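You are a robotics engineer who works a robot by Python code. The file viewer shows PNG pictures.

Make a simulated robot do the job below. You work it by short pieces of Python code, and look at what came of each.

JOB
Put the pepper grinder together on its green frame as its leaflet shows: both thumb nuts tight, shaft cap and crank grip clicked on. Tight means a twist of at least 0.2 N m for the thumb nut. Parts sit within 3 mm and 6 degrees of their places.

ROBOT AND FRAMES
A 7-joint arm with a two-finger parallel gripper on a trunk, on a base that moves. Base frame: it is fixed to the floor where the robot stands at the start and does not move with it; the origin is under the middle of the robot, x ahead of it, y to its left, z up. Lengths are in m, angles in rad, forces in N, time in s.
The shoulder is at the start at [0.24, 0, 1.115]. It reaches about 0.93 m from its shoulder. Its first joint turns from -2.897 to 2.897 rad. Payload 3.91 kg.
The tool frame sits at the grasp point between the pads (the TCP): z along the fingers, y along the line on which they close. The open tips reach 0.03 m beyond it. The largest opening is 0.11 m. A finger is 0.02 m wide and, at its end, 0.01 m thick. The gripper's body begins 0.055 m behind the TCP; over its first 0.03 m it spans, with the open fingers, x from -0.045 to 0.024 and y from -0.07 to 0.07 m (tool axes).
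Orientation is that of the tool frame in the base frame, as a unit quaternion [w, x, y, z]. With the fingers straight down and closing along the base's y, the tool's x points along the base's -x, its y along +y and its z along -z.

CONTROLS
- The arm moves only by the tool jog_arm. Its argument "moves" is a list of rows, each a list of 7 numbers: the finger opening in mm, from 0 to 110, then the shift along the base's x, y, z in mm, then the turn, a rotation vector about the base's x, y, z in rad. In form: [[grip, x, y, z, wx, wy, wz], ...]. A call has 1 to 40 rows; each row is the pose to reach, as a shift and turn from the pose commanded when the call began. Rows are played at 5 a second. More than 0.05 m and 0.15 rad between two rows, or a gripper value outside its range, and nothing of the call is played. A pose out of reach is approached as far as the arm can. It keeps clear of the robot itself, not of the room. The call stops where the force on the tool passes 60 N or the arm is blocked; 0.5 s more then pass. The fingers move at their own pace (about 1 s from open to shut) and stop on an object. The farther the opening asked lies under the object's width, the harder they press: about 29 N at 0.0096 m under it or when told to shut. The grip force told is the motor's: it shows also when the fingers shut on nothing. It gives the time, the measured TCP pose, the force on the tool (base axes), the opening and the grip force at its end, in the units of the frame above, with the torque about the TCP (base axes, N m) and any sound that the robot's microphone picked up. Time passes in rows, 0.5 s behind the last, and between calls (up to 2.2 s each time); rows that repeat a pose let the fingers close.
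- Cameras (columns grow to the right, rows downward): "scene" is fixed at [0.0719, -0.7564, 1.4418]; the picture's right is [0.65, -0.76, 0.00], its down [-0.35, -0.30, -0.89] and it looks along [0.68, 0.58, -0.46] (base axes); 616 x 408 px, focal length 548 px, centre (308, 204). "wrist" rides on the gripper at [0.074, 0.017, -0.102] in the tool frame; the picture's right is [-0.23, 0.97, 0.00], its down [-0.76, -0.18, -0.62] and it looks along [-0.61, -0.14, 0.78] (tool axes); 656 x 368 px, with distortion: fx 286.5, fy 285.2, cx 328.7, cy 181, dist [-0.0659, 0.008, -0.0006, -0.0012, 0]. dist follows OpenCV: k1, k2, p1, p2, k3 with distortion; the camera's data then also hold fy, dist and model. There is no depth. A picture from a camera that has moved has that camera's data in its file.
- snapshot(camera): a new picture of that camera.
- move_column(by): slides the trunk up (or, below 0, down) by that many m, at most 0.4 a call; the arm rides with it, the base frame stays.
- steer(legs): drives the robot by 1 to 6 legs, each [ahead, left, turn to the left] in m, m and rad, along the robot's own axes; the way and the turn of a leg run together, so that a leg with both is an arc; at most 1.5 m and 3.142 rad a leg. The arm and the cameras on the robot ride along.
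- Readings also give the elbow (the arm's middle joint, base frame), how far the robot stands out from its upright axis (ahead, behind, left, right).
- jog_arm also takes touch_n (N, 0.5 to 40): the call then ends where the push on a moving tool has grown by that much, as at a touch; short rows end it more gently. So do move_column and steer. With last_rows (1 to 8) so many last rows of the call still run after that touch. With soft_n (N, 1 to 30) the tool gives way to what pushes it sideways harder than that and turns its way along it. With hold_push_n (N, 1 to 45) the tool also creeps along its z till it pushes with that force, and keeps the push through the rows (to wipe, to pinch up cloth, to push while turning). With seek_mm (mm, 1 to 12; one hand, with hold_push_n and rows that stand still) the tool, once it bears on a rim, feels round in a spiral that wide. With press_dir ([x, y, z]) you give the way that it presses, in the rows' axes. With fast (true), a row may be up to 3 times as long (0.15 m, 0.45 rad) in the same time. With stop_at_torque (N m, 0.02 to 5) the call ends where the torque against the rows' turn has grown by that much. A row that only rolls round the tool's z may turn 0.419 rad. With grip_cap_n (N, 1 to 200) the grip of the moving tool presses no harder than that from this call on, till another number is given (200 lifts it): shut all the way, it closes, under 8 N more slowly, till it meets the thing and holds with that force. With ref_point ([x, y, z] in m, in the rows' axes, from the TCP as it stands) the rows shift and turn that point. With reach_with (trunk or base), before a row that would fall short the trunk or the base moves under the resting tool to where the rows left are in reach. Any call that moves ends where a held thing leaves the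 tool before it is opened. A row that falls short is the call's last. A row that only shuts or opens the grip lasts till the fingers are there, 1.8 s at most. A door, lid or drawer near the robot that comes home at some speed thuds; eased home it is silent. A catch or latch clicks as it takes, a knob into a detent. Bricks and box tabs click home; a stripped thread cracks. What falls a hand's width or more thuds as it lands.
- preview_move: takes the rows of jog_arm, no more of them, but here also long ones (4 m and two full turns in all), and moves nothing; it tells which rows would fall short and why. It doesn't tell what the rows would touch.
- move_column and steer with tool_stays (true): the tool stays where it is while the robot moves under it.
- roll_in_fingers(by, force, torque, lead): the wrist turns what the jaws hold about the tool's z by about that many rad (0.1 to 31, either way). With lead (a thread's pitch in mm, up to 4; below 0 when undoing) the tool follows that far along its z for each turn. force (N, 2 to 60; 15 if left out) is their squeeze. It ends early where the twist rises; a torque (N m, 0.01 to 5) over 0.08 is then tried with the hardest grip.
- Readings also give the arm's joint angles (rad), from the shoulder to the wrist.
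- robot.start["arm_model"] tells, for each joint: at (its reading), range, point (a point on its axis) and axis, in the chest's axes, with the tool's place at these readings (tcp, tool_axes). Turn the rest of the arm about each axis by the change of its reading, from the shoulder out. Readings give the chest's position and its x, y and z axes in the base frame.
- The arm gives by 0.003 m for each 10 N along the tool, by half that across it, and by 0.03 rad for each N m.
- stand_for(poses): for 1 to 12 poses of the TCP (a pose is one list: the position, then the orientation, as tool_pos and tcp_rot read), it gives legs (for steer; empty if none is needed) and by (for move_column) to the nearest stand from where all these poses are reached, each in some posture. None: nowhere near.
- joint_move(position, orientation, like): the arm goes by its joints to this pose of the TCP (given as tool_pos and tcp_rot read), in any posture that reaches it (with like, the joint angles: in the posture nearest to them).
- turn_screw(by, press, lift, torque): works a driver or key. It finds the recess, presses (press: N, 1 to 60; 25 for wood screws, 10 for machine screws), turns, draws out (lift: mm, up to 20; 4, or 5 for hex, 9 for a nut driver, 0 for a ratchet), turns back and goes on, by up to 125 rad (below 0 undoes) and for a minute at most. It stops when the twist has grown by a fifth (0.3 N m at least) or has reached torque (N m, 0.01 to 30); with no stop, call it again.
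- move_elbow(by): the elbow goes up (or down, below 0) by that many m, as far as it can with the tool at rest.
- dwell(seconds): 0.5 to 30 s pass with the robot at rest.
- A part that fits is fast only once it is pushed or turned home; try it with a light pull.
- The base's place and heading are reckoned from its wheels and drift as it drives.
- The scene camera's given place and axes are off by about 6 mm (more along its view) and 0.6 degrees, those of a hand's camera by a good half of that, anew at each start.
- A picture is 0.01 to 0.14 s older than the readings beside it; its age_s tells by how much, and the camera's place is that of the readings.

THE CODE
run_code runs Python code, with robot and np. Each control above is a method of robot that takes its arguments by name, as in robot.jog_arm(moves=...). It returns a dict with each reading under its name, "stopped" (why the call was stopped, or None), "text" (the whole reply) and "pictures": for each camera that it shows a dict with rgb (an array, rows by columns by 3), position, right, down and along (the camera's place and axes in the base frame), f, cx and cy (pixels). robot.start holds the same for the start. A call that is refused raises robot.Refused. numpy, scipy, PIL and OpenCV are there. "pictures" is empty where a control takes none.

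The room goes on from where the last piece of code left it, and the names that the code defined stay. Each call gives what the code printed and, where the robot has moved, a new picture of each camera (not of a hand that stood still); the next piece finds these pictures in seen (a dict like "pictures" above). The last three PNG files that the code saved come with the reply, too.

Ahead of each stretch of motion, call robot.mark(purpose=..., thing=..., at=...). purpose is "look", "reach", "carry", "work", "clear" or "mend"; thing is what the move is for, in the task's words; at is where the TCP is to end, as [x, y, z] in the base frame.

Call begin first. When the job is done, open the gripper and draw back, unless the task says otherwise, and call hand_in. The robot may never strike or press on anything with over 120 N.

Request:
begin()

```text
The code runs in /workdir/runs/start0.
time: 0.0
tool_pos: [0.5411, 0.2868, 1.0939]
tcp_rot: [0.0, -0.001, 1.0, 0.0]
contact_force: [-0.6, -0.7, 0.2]
torque: [0.01, 0.0, 0.0]
width: 0.1099
gripper_force: 0.0
joint angles: [-1.738, 1.672, 1.138, 1.974, -1.848, -1.922, -0.309]
elbow: [0.2109, 0.356, 1.1658]
trunk travel left (down, up): [-0.63, 0.053]
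robot x, y, heading: [0.0015, -0.0036, -0.002]
stands out: [0.587, 0.34, 0.422, 0.34]
chest position: [0.1409, -0.0001, 1.1145]
chest axes: [[1.0, 0.0, 0.0], [0.0, 1.0, 0.0], [0.0, 0.0, 1.0]]
at 0 s; pictures: scene, wrist
```

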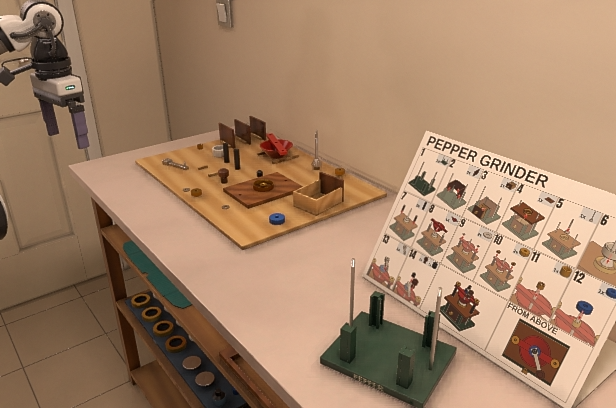

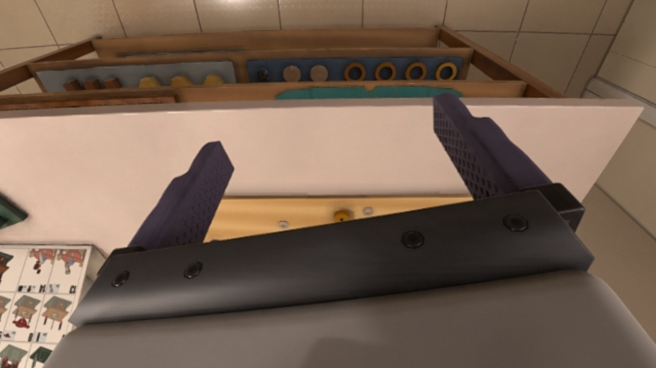

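```python
import numpy as np, cv2, os
from PIL import Image
print(robot.start.keys())
for k,v in robot.start.items():
    if k!='pictures': print(k, v)
for c,p in robot.start['pictures'].items():
    print(c,{k:(v if k!='rgb' else v.shape) for k,v in p.items()})
def crop(p,box,s,name):
    im=Image.fromarray(p['rgb'] if isinstance(p,dict) else p).crop(box)
    im=im.resize((im.width*s,im.height*s),Image.BICUBIC); im.save(name)
S=robot.start['pictures']['scene']
crop(S,(350,120,616,408),5,'leaf.png')
crop(S,(125,105,395,260),6,'tray.png')
crop(S,(300,245,470,408),7,'frame.png')
print(os.getcwd(), os.listdir('.'))
```

```text
dict_keys(['stopped', 'text', 'time', 'tool_pos', 'tcp_rot', 'contact_force', 'torque', 'width', 'gripper_force', 'joint angles', 'elbow', 'trunk travel left (down, up)', 'robot x, y, heading', 'stands out', 'chest position', 'chest axes', 'pictures', 'arm_model'])
stopped None
text time: 0.0
tool_pos: [0.5411, 0.2868, 1.0939]
tcp_rot: [0.0, -0.001, 1.0, 0.0]
contact_force: [-0.6, -0.7, 0.2]
torque: [0.01, 0.0, 0.0]
width: 0.1099
gripper_force: 0.0
joint angles: [-1.738, 1.672, 1.138, 1.974, -1.848, -1.922, -0.309]
elbow: [0.2109, 0.356, 1.1658]
trunk travel left (down, up): [-0.63, 0.053]
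robot x, y, heading: [0.0015, -0.0036, -0.002]
stands out: [0.587, 0.34, 0.422, 0.34]
chest position: [0.1409, -0.0001, 1.1145]
chest axes: [[1.0, 0.0, 0.0], [0.0, 1.0, 0.0], [0.0, 0.0, 1.0]]
time 0.0
tool_pos [0.5411, 0.2868, 1.0939]
tcp_rot [0.0, -0.001, 1.0, 0.0]
contact_force [-0.6, -0.7, 0.2]
torque [0.01, 0.0, 0.0]
width 0.1099
gripper_force 0.0
joint angles [-1.738, 1.672, 1.138, 1.974, -1.848, -1.922, -0.309]
elbow [0.2109, 0.356, 1.1658]
trunk travel left (down, up) [-0.63, 0.053]
robot x, y, heading [0.0015, -0.0036, -0.002]
stands out [0.587, 0.34, 0.422, 0.34]
chest position [0.1409, -0.0001, 1.1145]
chest axes [[1.0, 0.0, 0.0], [0.0, 1.0, 0.0], [0.0, 0.0, 1.0]]
arm_model {'at': [-1.73852, 1.67272, 1.13761, 1.97432, -1.84865, -1.92196, -0.30823], 'range': [[-2.86234, 2.86234], [-1.15192, 2.16421], [-2.56563, 2.56563], [0.03491, 2.56563], [-2.86234, 2.86234], [-2.00713, 2.00713], [-3.00197, 3.00197]], 'point': [[0.1, 0.0, 0.1], [0.1, 0.0, 0.0], [0.0821, 0.1059, 0.011], [0.072, 0.357, 0.0514], [0.1822, 0.3575, 0.1001], [0.4013, 0.2879, 0.1843], [0.4013, 0.2879, 0.1143]], 'axis': [[0.0, 0.0, -1.0], [0.986, 0.167, 0.0], [-0.1661, 0.9808, 0.1018], [0.3984, 0.1611, -0.903], [0.8948, -0.2844, 0.344], [-0.303, -0.953, 0.0001], [0.0, -0.0001, -1.0]], 'slides': [False, False, False, False, False, False, False], 'tcp': [0.4013, 0.2879, -0.0207], 'tool_axes': [[-1.0, -0.0004, 0.0], [-0.0004, 1.0, -0.0001], [0.0, -0.0001, -1.0]]}
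scene {'position': array([ 0.0719, -0.7564,  1.4418]), 'right': array([ 0.6502, -0.7597,  0.    ]), 'down': array([-0.348 , -0.2978, -0.8889]), 'along': array([ 0.6754,  0.578 , -0.458 ]), 'f': 548.1, 'cx': 308.0, 'cy': 204.0, 'age_s': 0.094, 'rgb': (408, 616, 3)}
wrist {'position': array([0.4678, 0.3059, 1.1955]), 'right': array([ 2.260e-01,  9.741e-01, -7.000e-04]), 'down': array([ 0.7618, -0.1763,  0.6234]), 'along': array([ 0.6072, -0.1414, -0.7819]), 'f': 286.5, 'cx': 328.7, 'cy': 181.0, 'fy': 285.2, 'dist': array([-0.0659,  0.008 , -0.0006, -0.0012,  0.    ]), 'model': 'radial', 'age_s': 0.04, 'rgb': (368, 656, 3)}
/workdir/runs/start0 ['now.json', '.link', 'tray.png', 'leaf.png', 'frame.png', '.new', '.mark', '.shown', 'printed.txt', 'pics']
at 0 s; pictures: leaf.png, tray.png, frame.png
```

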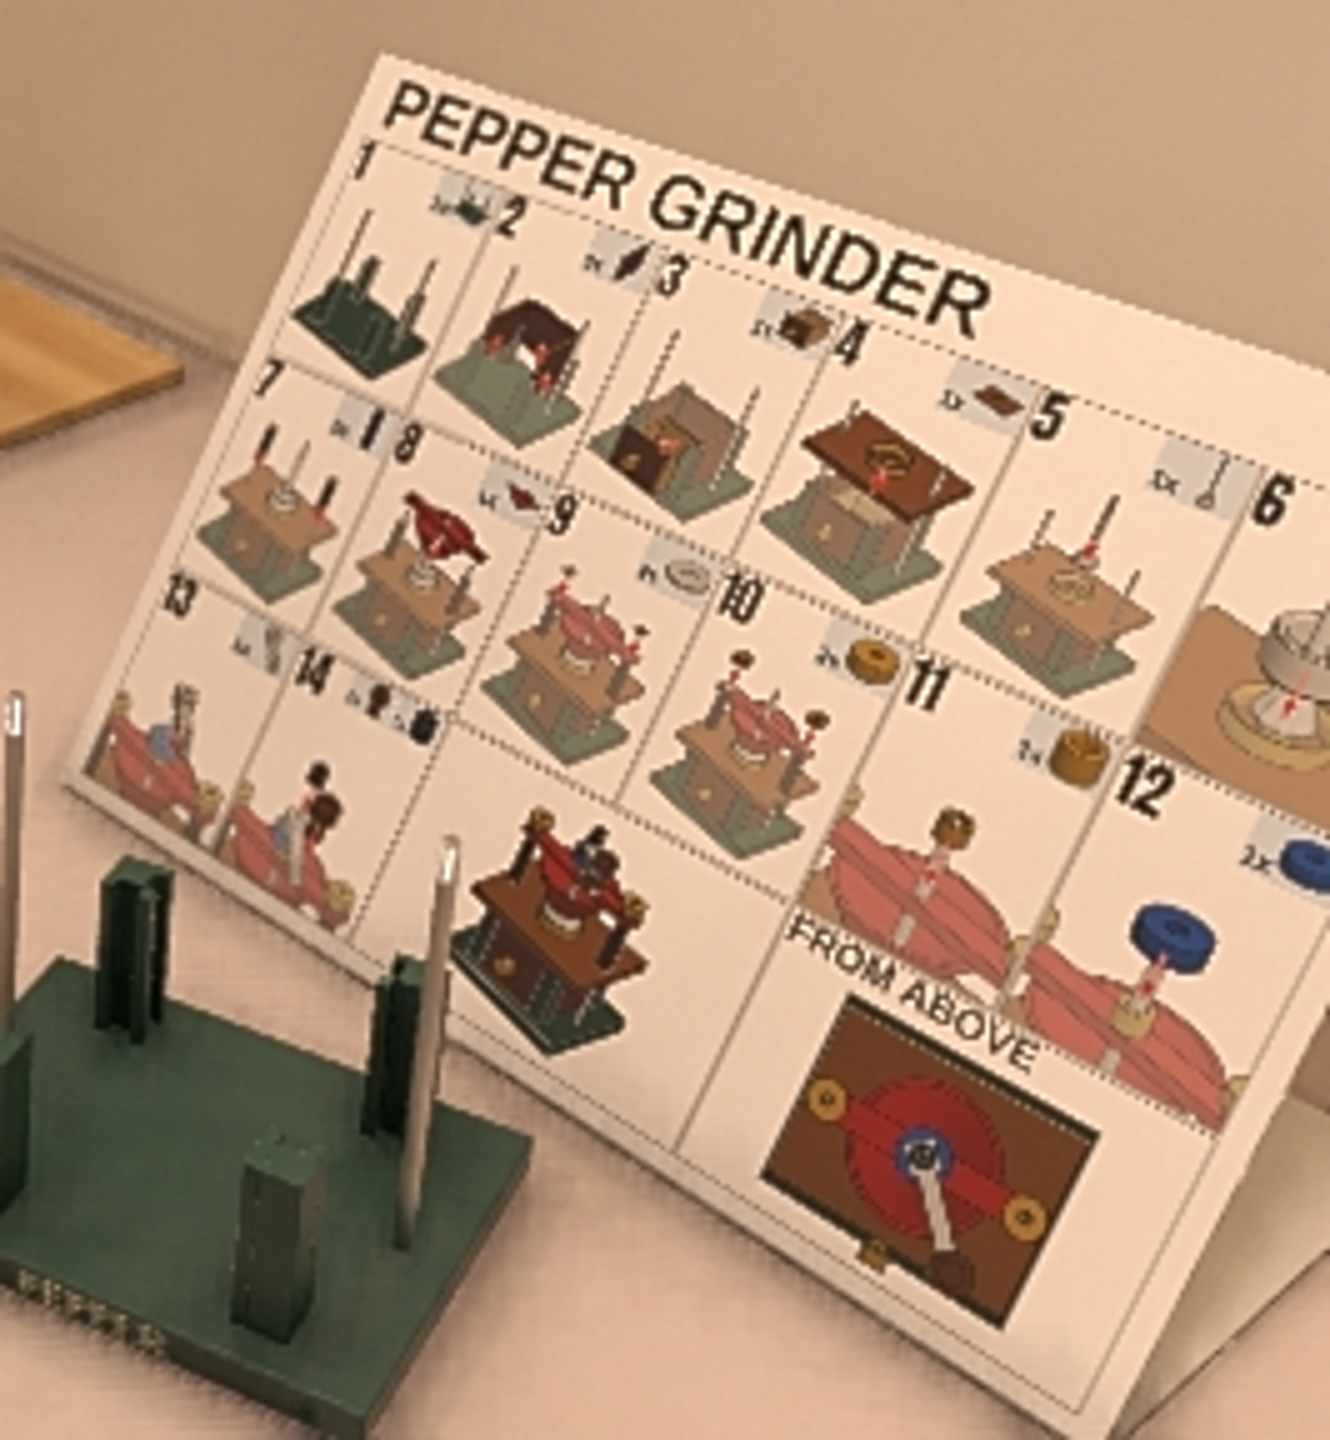

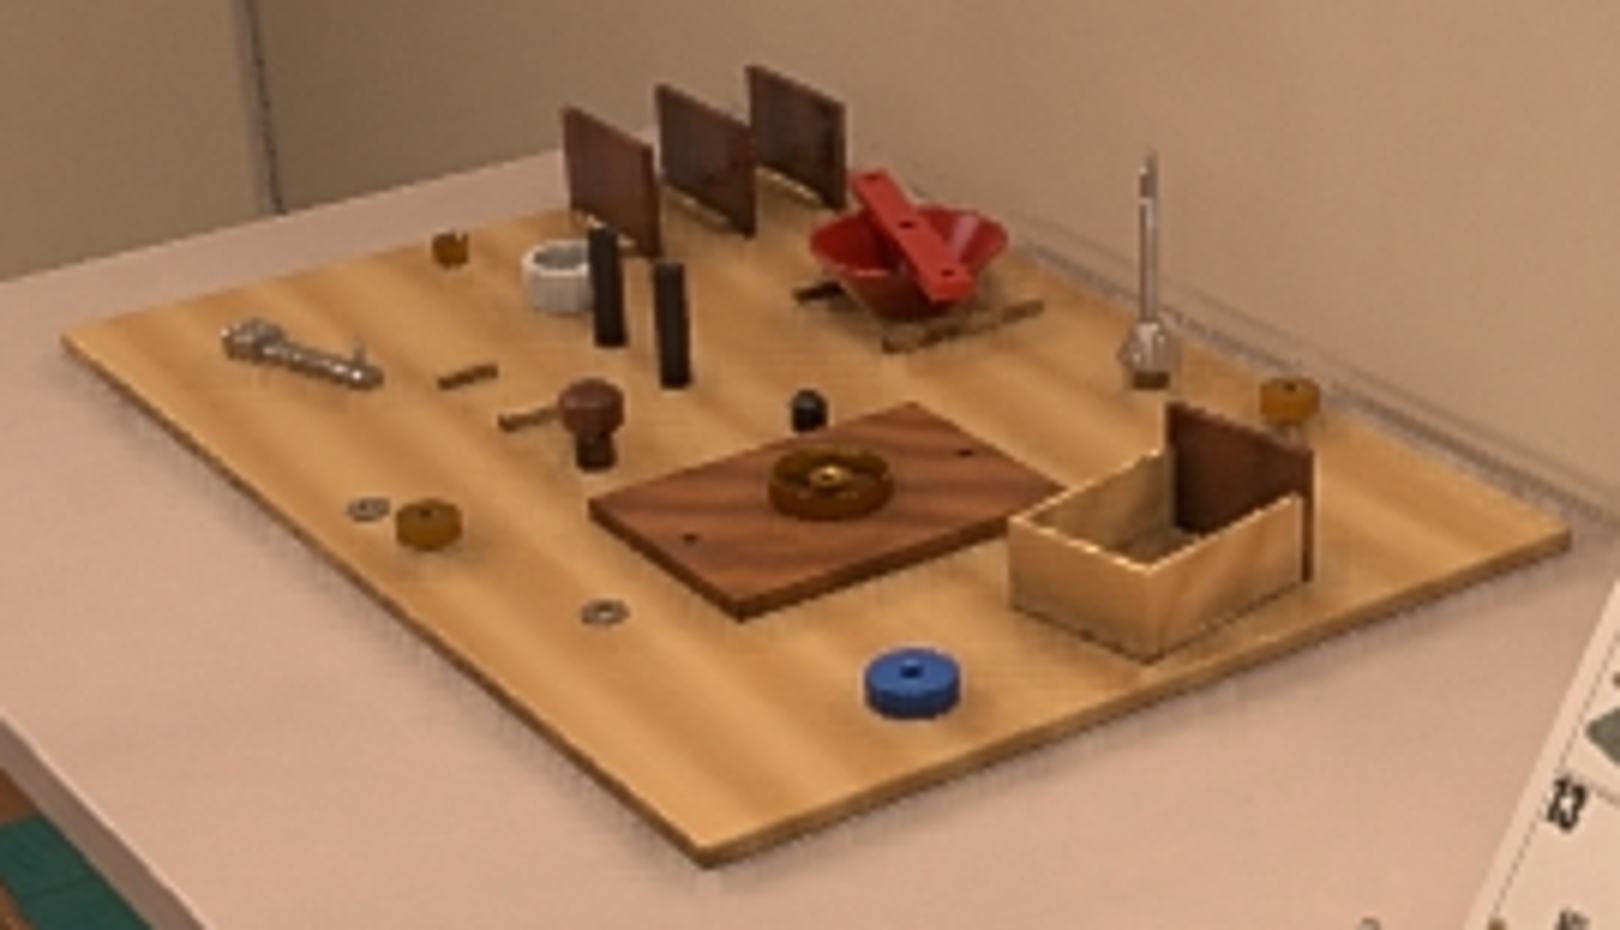

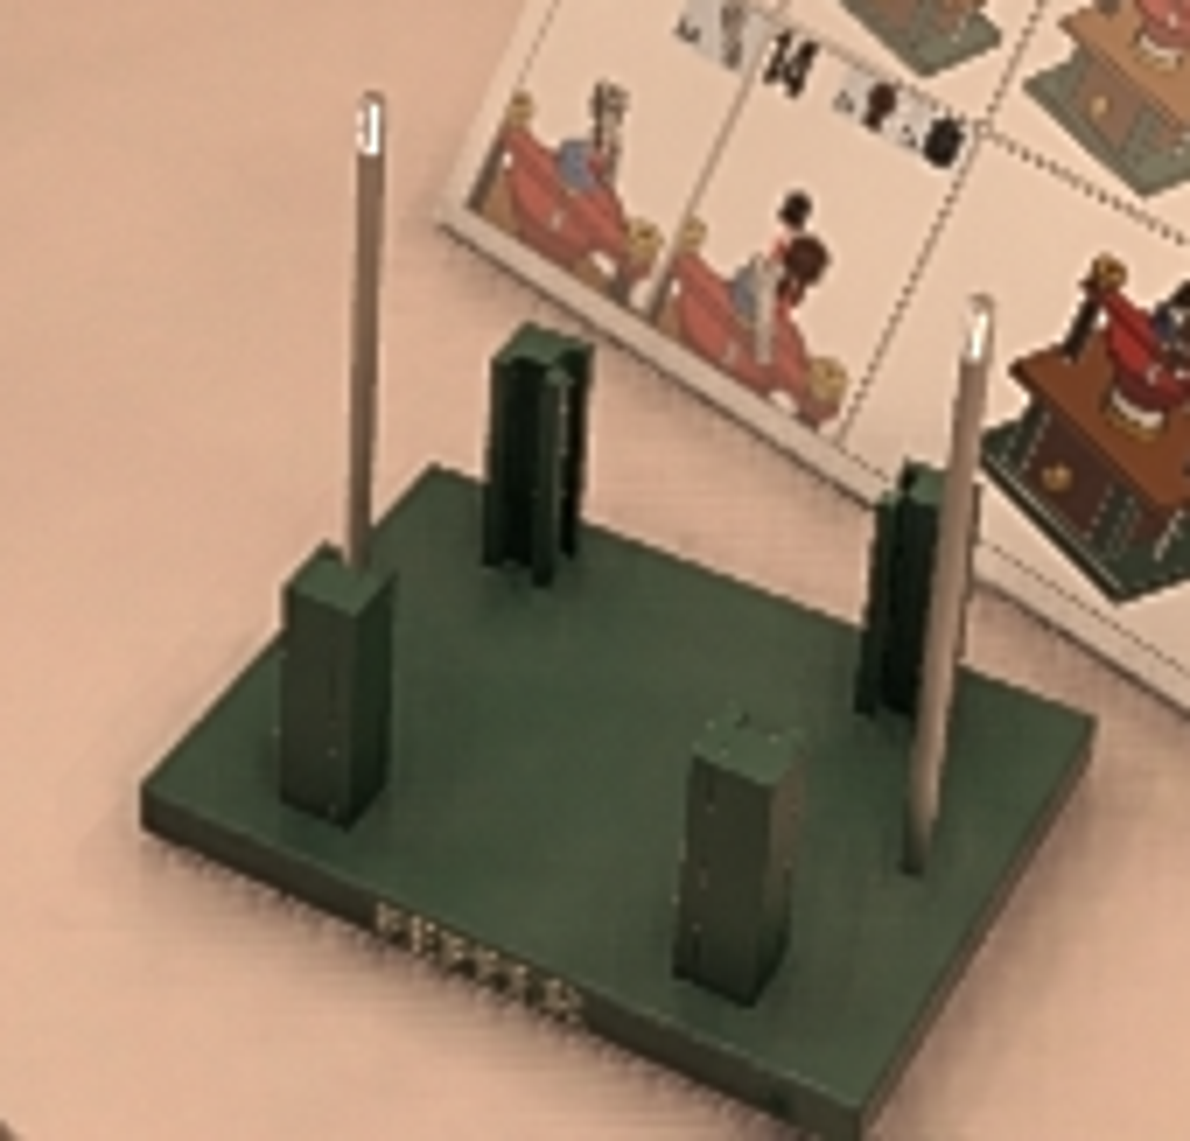

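```python
from scipy.spatial.transform import Rotation as Rot
from scipy.optimize import least_squares
def KD(p):
    K=np.array([[p['f'],0,p['cx']],[0,p.get('fy',p['f']),p['cy']],[0,0,1.]])
    return K,np.array(p.get('dist',np.zeros(5)),float)
def RC(p):
    R=np.array([p['right'],p['down'],p['along']],float)
    U,_,Vt=np.linalg.svd(R); return U@Vt
def ray(p,uv):
    K,D=KD(p)
    n=cv2.undistortPointsIter(np.array([[uv]],float),K,D,None,None,(3,50,1e-9))[0,0]
    d=RC(p).T@np.array([n[0],n[1],1]); return np.array(p['position'],float),d/np.linalg.norm(d)
def proj(p,X):
    K,D=KD(p); X=np.atleast_2d(np.array(X,float))
    Xc=(X-p['position'])@RC(p).T
    uv,_=cv2.projectPoints(Xc,np.zeros(3),np.zeros(3),K,D); uv=uv[:,0]
    return uv if len(uv)>1 else uv[0]
def onz(p,uv,z):
    o,d=ray(p,uv); return o+d*(z-o[2])/d[2]
def tri(obs):
    A=np.zeros((3,3));b=np.zeros(3)
    for p,uv in obs:
        o,d=ray(p,uv);M=np.eye(3)-np.outer(d,d);A+=M;b+=M@o
    X=np.linalg.solve(A,b)
    return X,[np.round(proj(p,X)-uv,1) for p,uv in obs]
def avg(cam,n=8):
    ps=[]
    for i in range(n):
        r=robot.snapshot(camera=cam); ps.append(r['pictures'][cam])
    p=dict(ps[-1]); p['rgb']=np.clip(np.mean([q['rgb'].astype(float) for q in ps],0)+.5,0,255).astype(np.uint8)
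    p['std']=np.std([q['rgb'].astype(float) for q in ps],0).mean()
    return p
np.set_printoptions(precision=4,suppress=True,linewidth=150)
S0=avg('scene',10); W0=avg('wrist',6); print(S0['std'],W0['std'])
print(tri([(S0,(69,165)),(W0,(643,105))]))
print(tri([(S0,(196.5,191)),(W0,(343,214))]))
print(tri([(S0,(186.3,189.8)),(W0,(367,211))]))
print(tri([(S0,(225.5,207)),(W0,(284,223.5))]))
def grid(p,box,s,name,step=10,pts=None,gain=1.0,gamma=1.0):
    x0,y0,x1,y1=box
    a=p['rgb'] if isinstance(p,dict) else p
    M=np.array([[s,0,-x0*s+ (s-1)/2],[0,s,-y0*s+(s-1)/2]],float)
    im=cv2.warpAffine(a,M,(int((x1-x0)*s),int((y1-y0)*s)),flags=cv2.INTER_CUBIC)
    im=(np.clip(im/255.*gain,0,1)**gamma*255).astype(np.uint8).copy()
    if step:
        for x in range(int(np.ceil(x0/step))*step,x1,step):
            X=int((x-x0)*s+(s-1)/2); cv2.line(im,(X,0),(X,8),(0,255,255),1); cv2.putText(im,str(x),(X-12,20),0,0.4,(0,255,255),1)
            for y in range(int(np.ceil(y0/step))*step,y1,step):
                Y=int((y-y0)*s+(s-1)/2); cv2.circle(im,(X,Y),1,(0,255,255),-1)
        for y in range(int(np.ceil(y0/step))*step,y1,step):
            Y=int((y-y0)*s+(s-1)/2); cv2.line(im,(0,Y),(8,Y),(0,255,255),1); cv2.putText(im,str(y),(10,Y+4),0,0.4,(0,255,255),1)
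    if pts is not None:
        for u,v in np.atleast_2d(pts):
            if abs(u)<1e4 and abs(v)<1e4: cv2.circle(im,(int(round((u-x0)*s+(s-1)/2)),int(round((v-y0)*s+(s-1)/2))),1,(0,255,0),-1)
    if name: Image.fromarray(im).save(name)
    return im
grid(S0,(130,110,270,230),10,'a.png',gamma=.8)
grid(S0,(230,110,390,255),9,'b.png',gamma=.8)
grid(S0,(310,250,470,408),8,'c.png',gamma=.7)
```

```text
0.7295679850449731 4.6910619841399335
(array([0.7394, 0.7442, 0.8043]), [array([-1.3,  0.7]), array([-1. ,  2.7])])
(array([0.8198, 0.2496, 0.8458]), [array([-0.6,  0.9]), array([0.1, 1.5])])
(array([0.8232, 0.2914, 0.8387]), [array([ 0.3, -0.5]), array([-0.1, -0.9])])
(array([0.8203, 0.1412, 0.8407]), [array([ 0.1, -0.2]), array([-0. , -0.3])])
at 0 s; pictures: a.png, b.png, c.png
```

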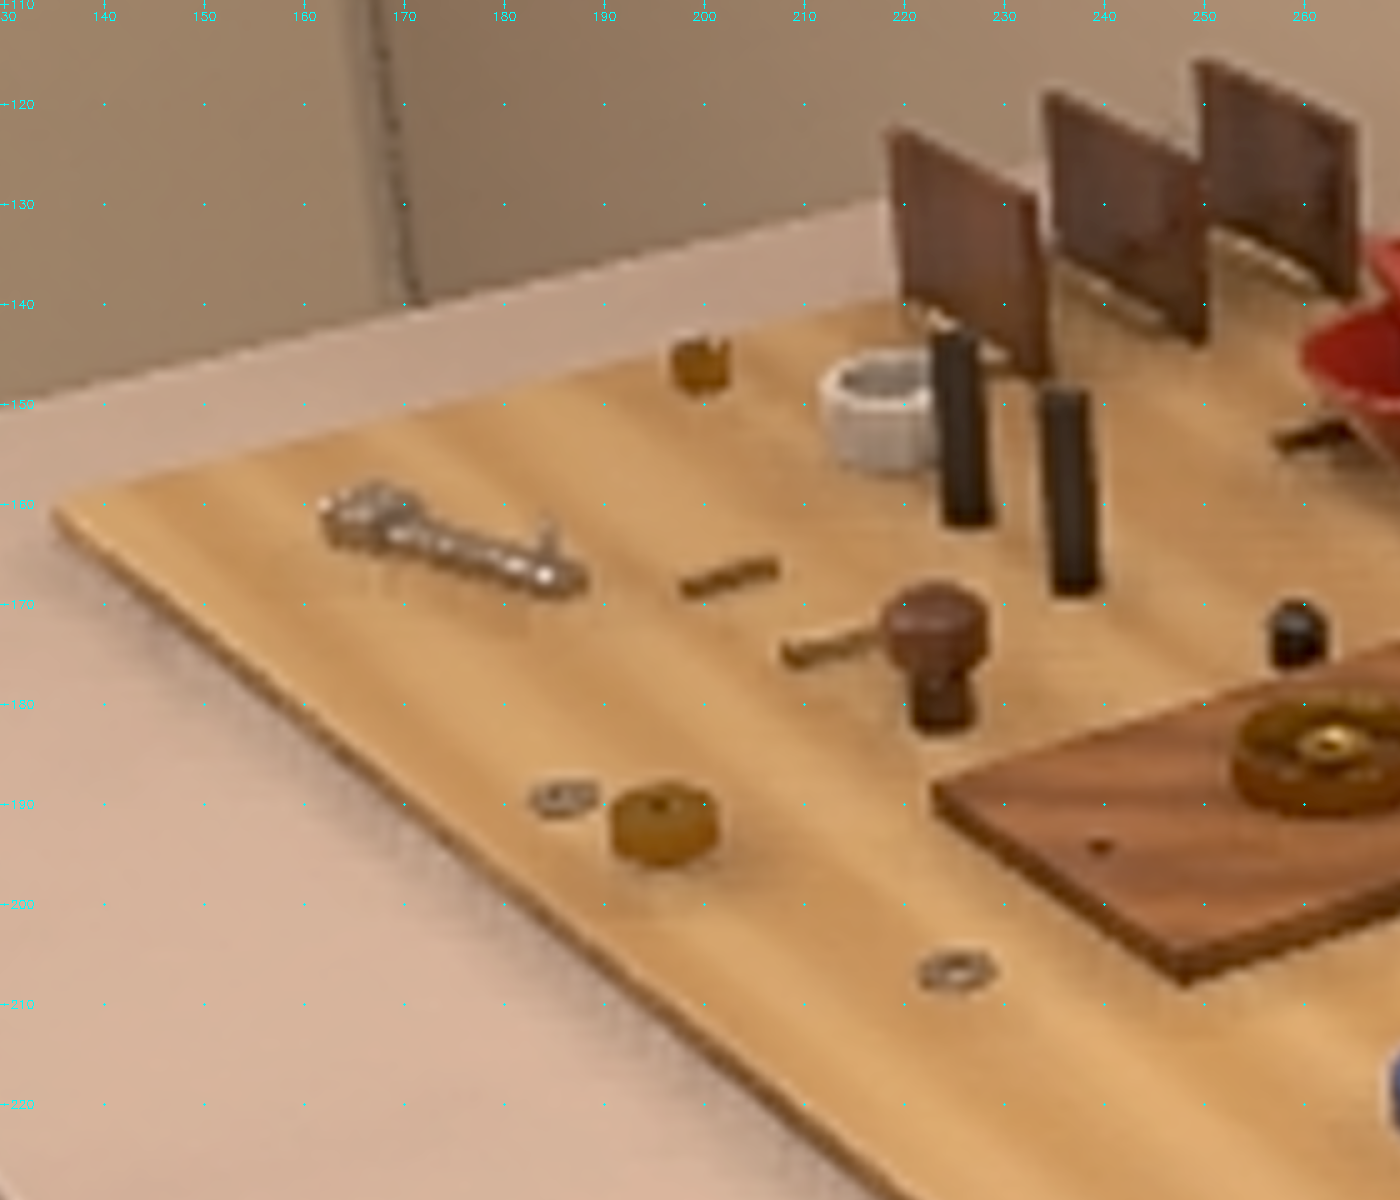

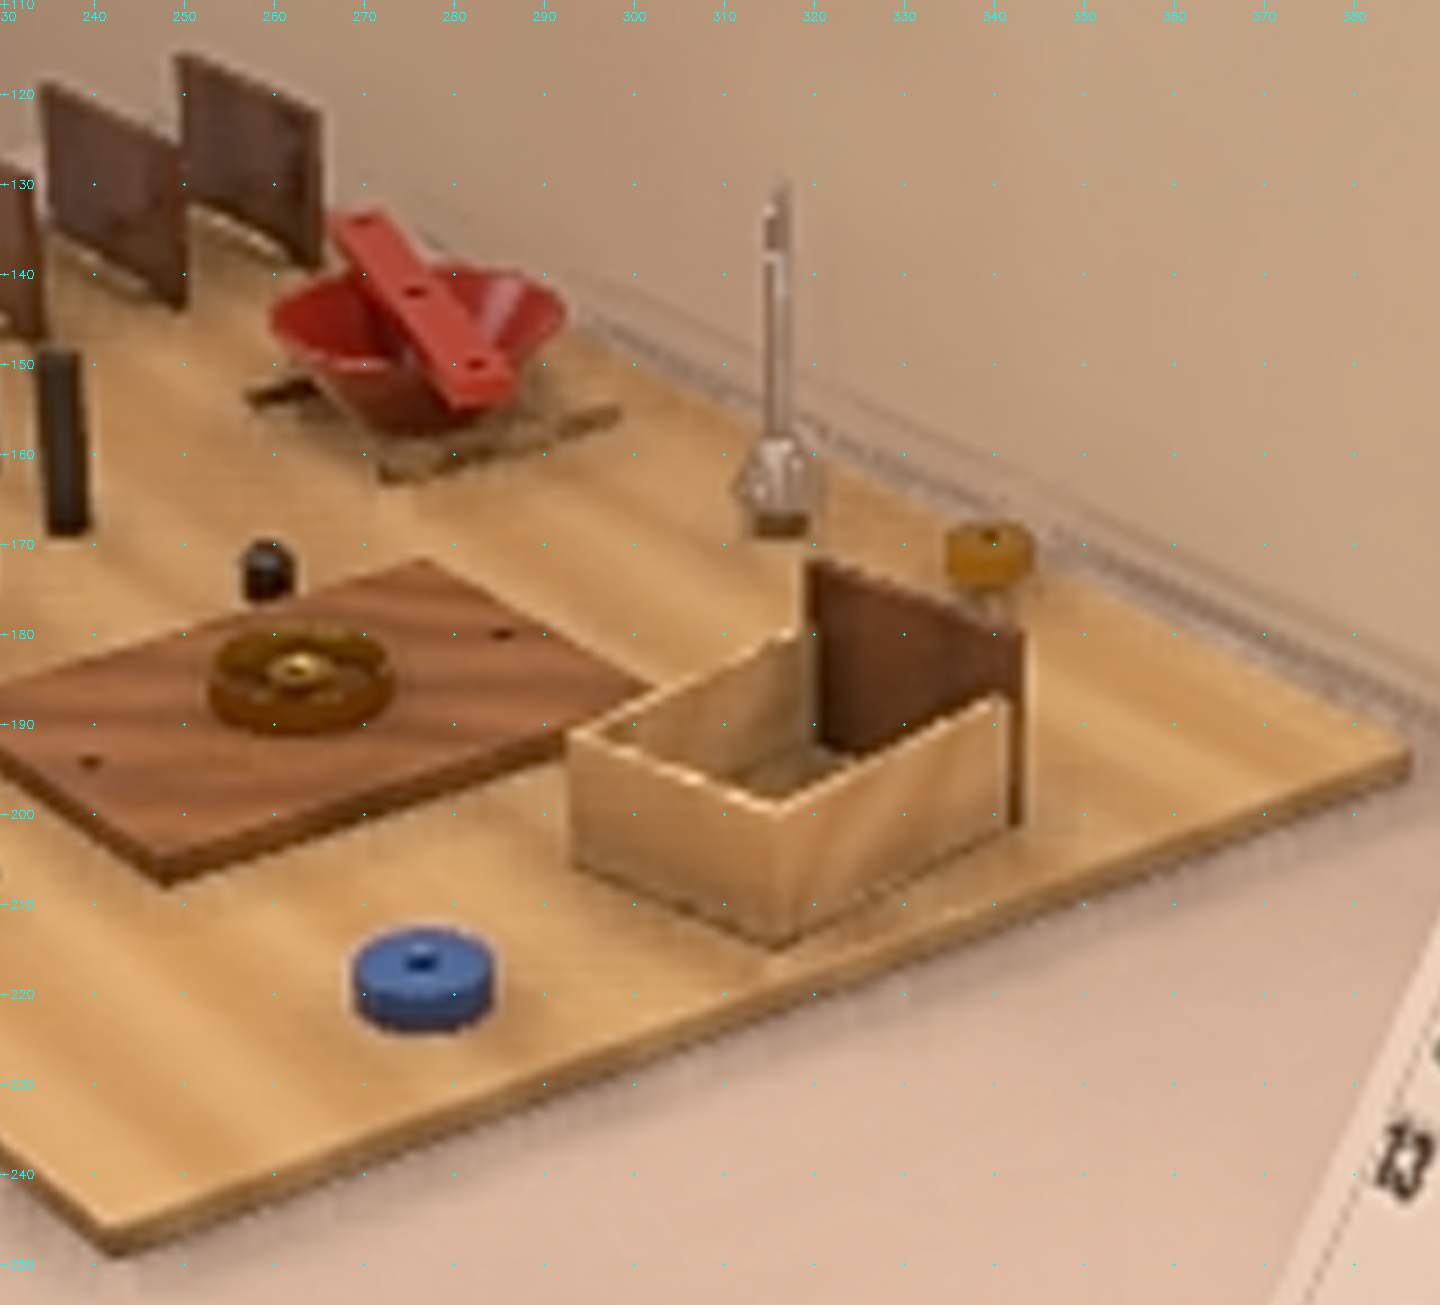

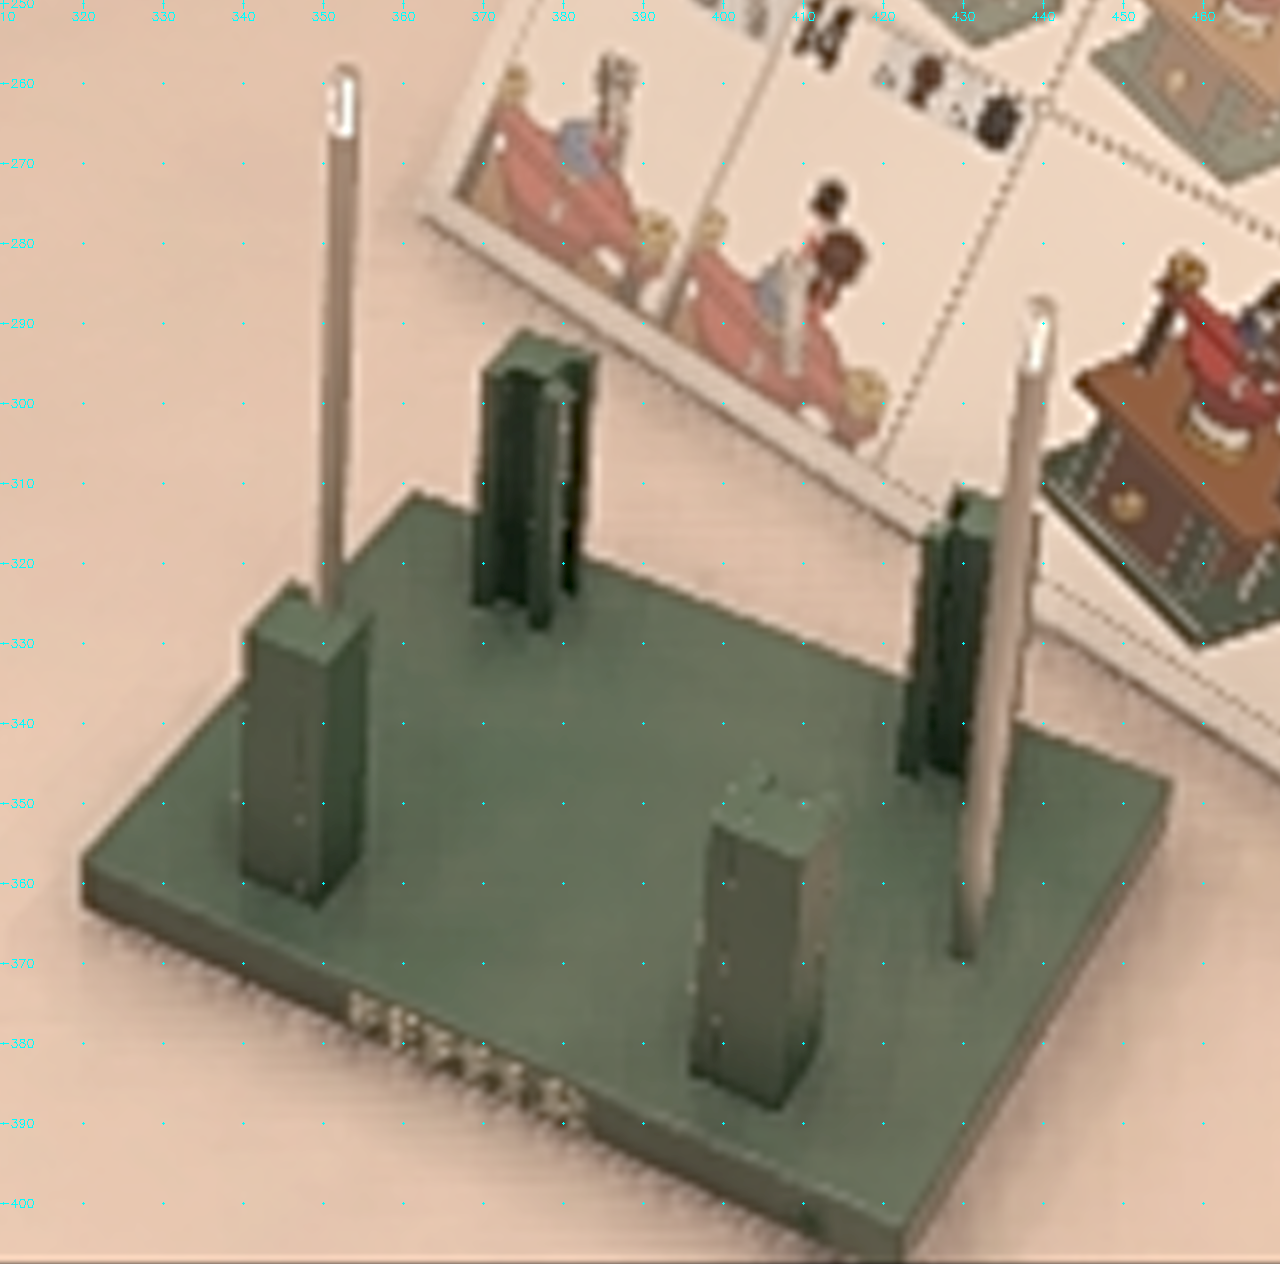

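```python
zt=0.838
P=dict(trayA=(135,160.5),trayB=(242,246),trayC=(386,193),wall1a=(220,140.5),wall1b=(234,147.5),wall2a=(235.5,137),wall2b=(250,144),wall3a=(250.5,133),wall3b=(265,139.5),
 bush=(199.7,147.5),ring=(218.5,154.5),sp1=(226.5,161.5),sp2=(237,168.5),hub=(166.5,163),pin=(185,168),grip=(223.7,181.5),cap=(259.3,175),wa1=(186,189.5),wa2=(225.3,206.7),nut1=(196,194),nut2=(339.5,173),blue=(276.7,220.5),shaft=(316,168),hopper=(276.5,156),
 deckA=(223,190.5),deckB=(248,208),deckC=(302,188),drA=(293,206),drB=(316,215),drC=(343,201))
for k,v in P.items(): print(k,onz(S0,v,zt))
F=dict(fl=(320,356.5),fr=(422,403),br=(456,347.5),bl=(361.5,311),rodR=(430,369),pFL=(349,363),pFR=(406.5,388),pBL=(377,328.5))
for k,v in F.items(): print(k,onz(S0,v,0.842))
def height(p,uvb,zb,uvt):
    B=onz(p,uvb,zb)
    r=least_squares(lambda h: proj(p,B+[0,0,h[0]])-np.array(uvt),[0.05]); return r.x[0],r.fun
print('rod',height(S0,(430,369),.842,(440,287)))
print('post',height(S0,(349,363),.842,(350,332)))
print('wall',height(S0,(234,147.5),zt,(233,129)))
print('spacer',height(S0,(237,168.5),zt,(236,149)))
print('shaft',height(S0,(316,168),zt,(316,130)))
print('drawer',height(S0,(316,215),zt,(316,199.5)),height(S0,(343,201),zt,(343,179.5)))
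print('grip',height(S0,(223.7,181.5),zt,(223,169.5)))
# leaflet unwarp
src=np.float32([(426,130.5),(363,276),(571,407),(650,203)])
grid(S0,(350,120,616,408),5,'a.png',step=20)
grid(W0,(0,0,656,368),2,'b.png',step=0)
```

```text
trayA [0.8476 0.5548 0.838 ]
trayB [ 0.7265 -0.0143  0.838 ]
trayC [ 1.1348 -0.1037  0.838 ]
wall1a [1.1115 0.4927 0.838 ]
wall1b [1.0994 0.4158 0.838 ]
wall2a [1.164  0.4792 0.838 ]
wall2b [1.151  0.4003 0.838 ]
wall3a [1.2205 0.4698 0.838 ]
wall3b [1.2086 0.3928 0.838 ]
bush [1.0323 0.4941 0.838 ]
ring [1.032  0.4088 0.838 ]
sp1 [1.0118 0.3517 0.838 ]
sp2 [0.9972 0.2926 0.838 ]
hub [0.8947 0.4718 0.838 ]
pin [0.9064 0.4041 0.838 ]
grip [0.9165 0.2564 0.838 ]
cap [1.0063 0.2151 0.838 ]
wa1 [0.8221 0.2928 0.838 ]
wa2 [0.8235 0.1461 0.838 ]
nut1 [0.822  0.2531 0.838 ]
nut2 [1.1565 0.0598 0.838 ]
blue [0.8538 0.0064 0.838 ]
shaft [1.1412 0.1297 0.838 ]
hopper [1.1336 0.2724 0.838 ]
deckA [0.8792 0.2171 0.838 ]
deckB [0.854  0.1002 0.838 ]
deckC [1.02   0.0751 0.838 ]
drA [0.931 0.026 0.838]
drB [ 0.932  -0.0446  0.838 ]
drC [ 1.0297 -0.0487  0.838 ]
fl [ 0.576  -0.3495  0.842 ]
fr [ 0.5976 -0.5168  0.842 ]
br [ 0.7317 -0.5003  0.842 ]
bl [ 0.7091 -0.3331  0.842 ]
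rodR [ 0.6632 -0.4925  0.842 ]
pFL [ 0.5939 -0.3921  0.842 ]
pFR [ 0.6074 -0.4856  0.842 ]
pBL [ 0.6883 -0.3795  0.842 ]
rod (np.float64(0.15063355698691042), array([1.1097, 0.1506]))
post (np.float64(0.060564138776751854), array([0.4037, 0.0183]))
wall (np.float64(0.05840760011715942), array([-0.2212,  0.0146]))
spacer (np.float64(0.05733173646112743), array([-0.2585,  0.0167]))
shaft (np.float64(0.11016747647898119), array([0.2762, 0.002 ]))
drawer (np.float64(0.0401933387563095), array([0.1177, 0.0009])) (np.float64(0.057412339007622645), array([0.7045, 0.0231]))
grip (np.float64(0.03412046282054973), array([-0.2299,  0.0178]))
at 0 s; pictures: a.png, b.png
```

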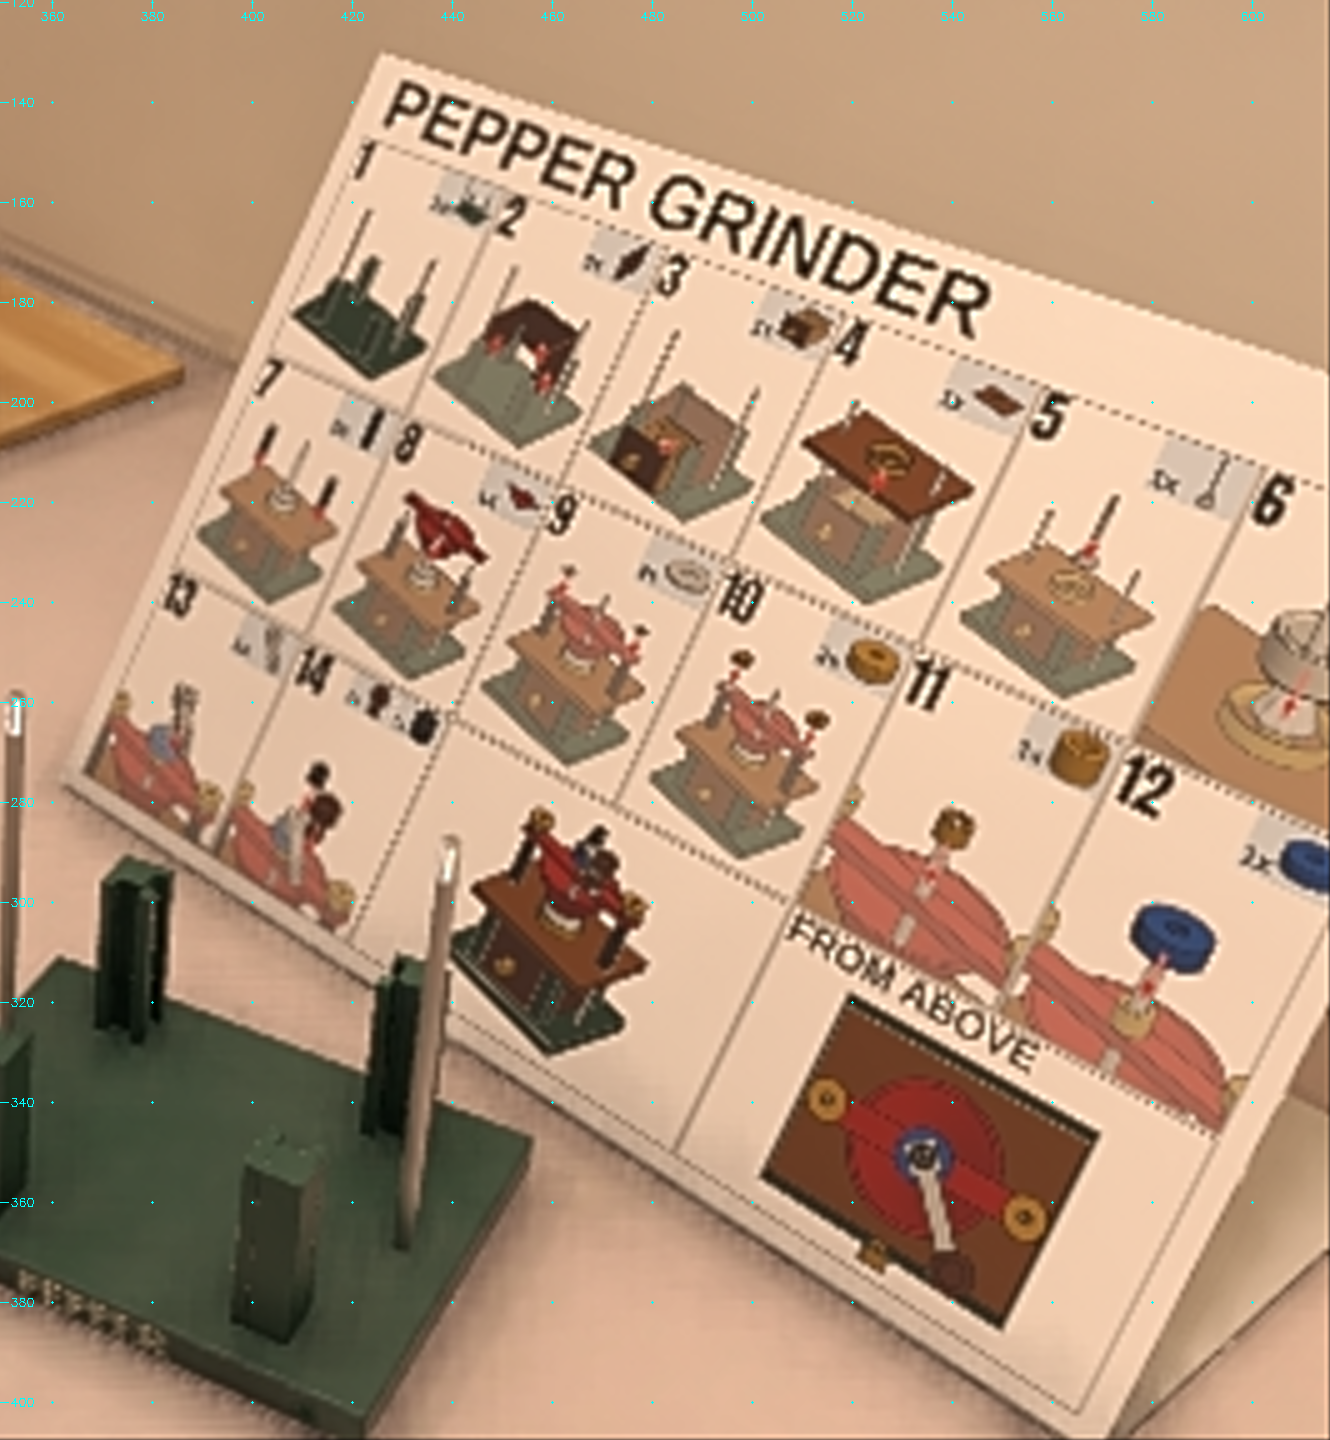

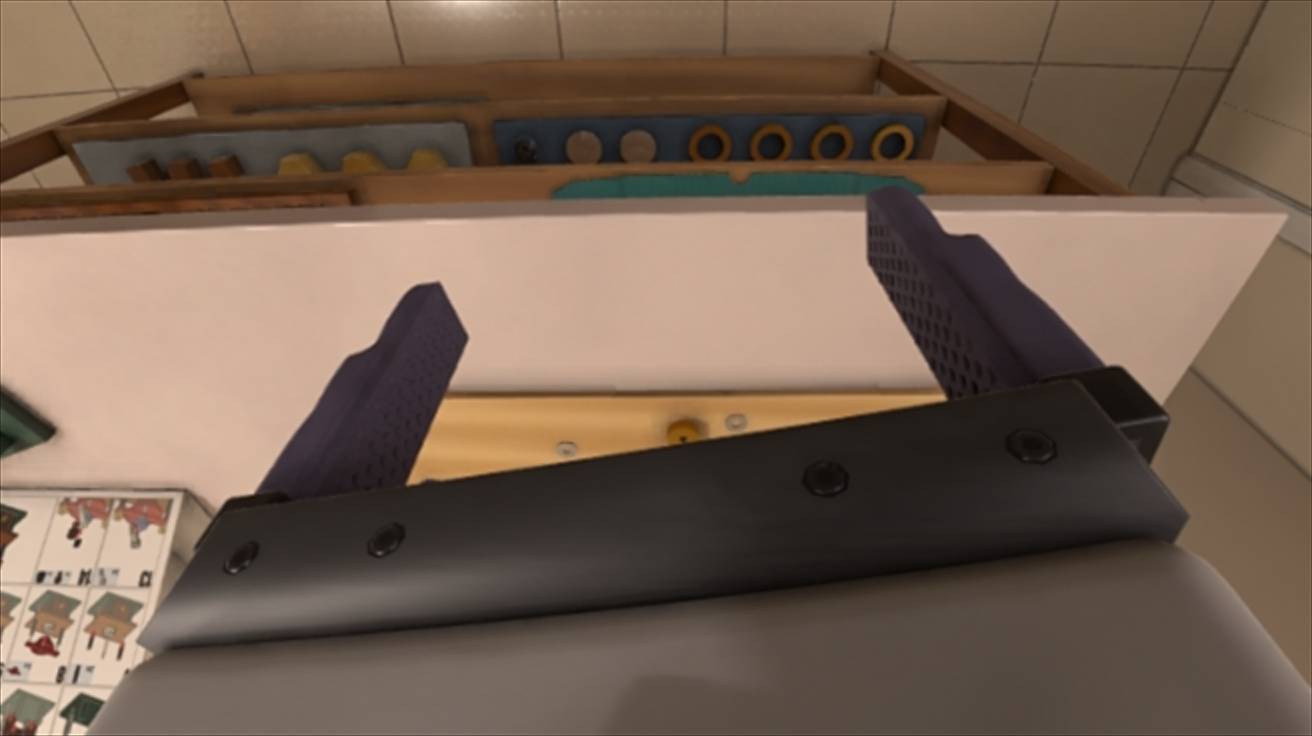

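```python
import time
for z in (0.82,0.83):
    print([onz(W0,uv,z) for uv in [(0,117),(200,111),(400,106.5),(643,107)]])
    print([onz(S0,uv,z) for uv in [(69,165),(170,275),(285,400)]])
print('leg foot',onz(W0,(437,25),0.0),onz(W0,(98,37),0.0))
print('shelf ring',tri([(S0,(141,299.5)),(W0,(446,72))]),tri([(S0,(175.5,343)),(W0,(355,72))]))
print('rodL',onz(S0,(352.7,258.3),.992),'rodR',onz(S0,(440,287.3),.992))
def q_of(R):
    x,y,z,w=Rot.from_matrix(R).as_quat(); return [w,x,y,z]
def R_of(q): return Rot.from_quat([q[1],q[2],q[3],q[0]]).as_matrix()
R0=np.diag([-1.,1,-1])
def Rz(a): return Rot.from_rotvec([0,0,a]).as_matrix()
def Rdown(deg): return Rz(np.radians(deg))@R0   # camera looks along heading deg
def pose(p,deg): return list(p)+q_of(Rdown(deg))
sets={'all':[pose((1.215,.431,.91),78),pose((1.105,.454,.91),78),pose((.663,-.4925,1.05),-80),pose((1.157,.06,.87),0)],
 'walls':[pose((1.215,.431,.91),78),pose((.65,-.385,.98),7)],
 'rest':[pose((1.032,.494,.87),40),pose((1.105,.454,.91),78),pose((.663,-.4925,1.05),-80),pose((1.157,.06,.87),0)]}
for k,v in sets.items():
    r=robot.stand_for(poses=v); print(k,r['text'])
grid(S0,(60,140,330,408),5,'a.png',step=20,gamma=.7)
```

```text
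[array([ 0.524 , -0.2232,  0.82  ]), array([0.5937, 0.0888, 0.82  ]), array([0.6516, 0.3653, 0.82  ]), array([0.7276, 0.7278, 0.82  ])]
[array([0.7281, 0.7092, 0.82  ]), array([0.5781, 0.0363, 0.82  ]), array([ 0.4915, -0.353 ,  0.82  ])]
[array([ 0.5225, -0.2091,  0.83  ]), array([0.5904, 0.0946, 0.83  ]), array([0.6467, 0.3638, 0.83  ]), array([0.7207, 0.7166, 0.83  ])]
[array([0.7176, 0.6856, 0.83  ]), array([0.5699, 0.0236, 0.83  ]), array([ 0.4848, -0.3595,  0.83  ])]
leg foot [0.7486 0.6623 0.    ] [ 0.4763 -0.6347  0.    ]
shelf ring (array([0.8007, 0.5773, 0.3626]), [array([-1.2,  0.7]), array([-0.3,  1.5])]) (array([0.7412, 0.3186, 0.3709]), [array([-1.2,  0.8]), array([-0.1,  1.4])])
rodL [ 0.6435 -0.3556  0.992 ] rodR [ 0.6627 -0.4911  0.992 ]
all legs: None
by: None
walls legs: None
by: None
rest legs: None
by: None
at 0 s; pictures: scene, wrist, a.png
```

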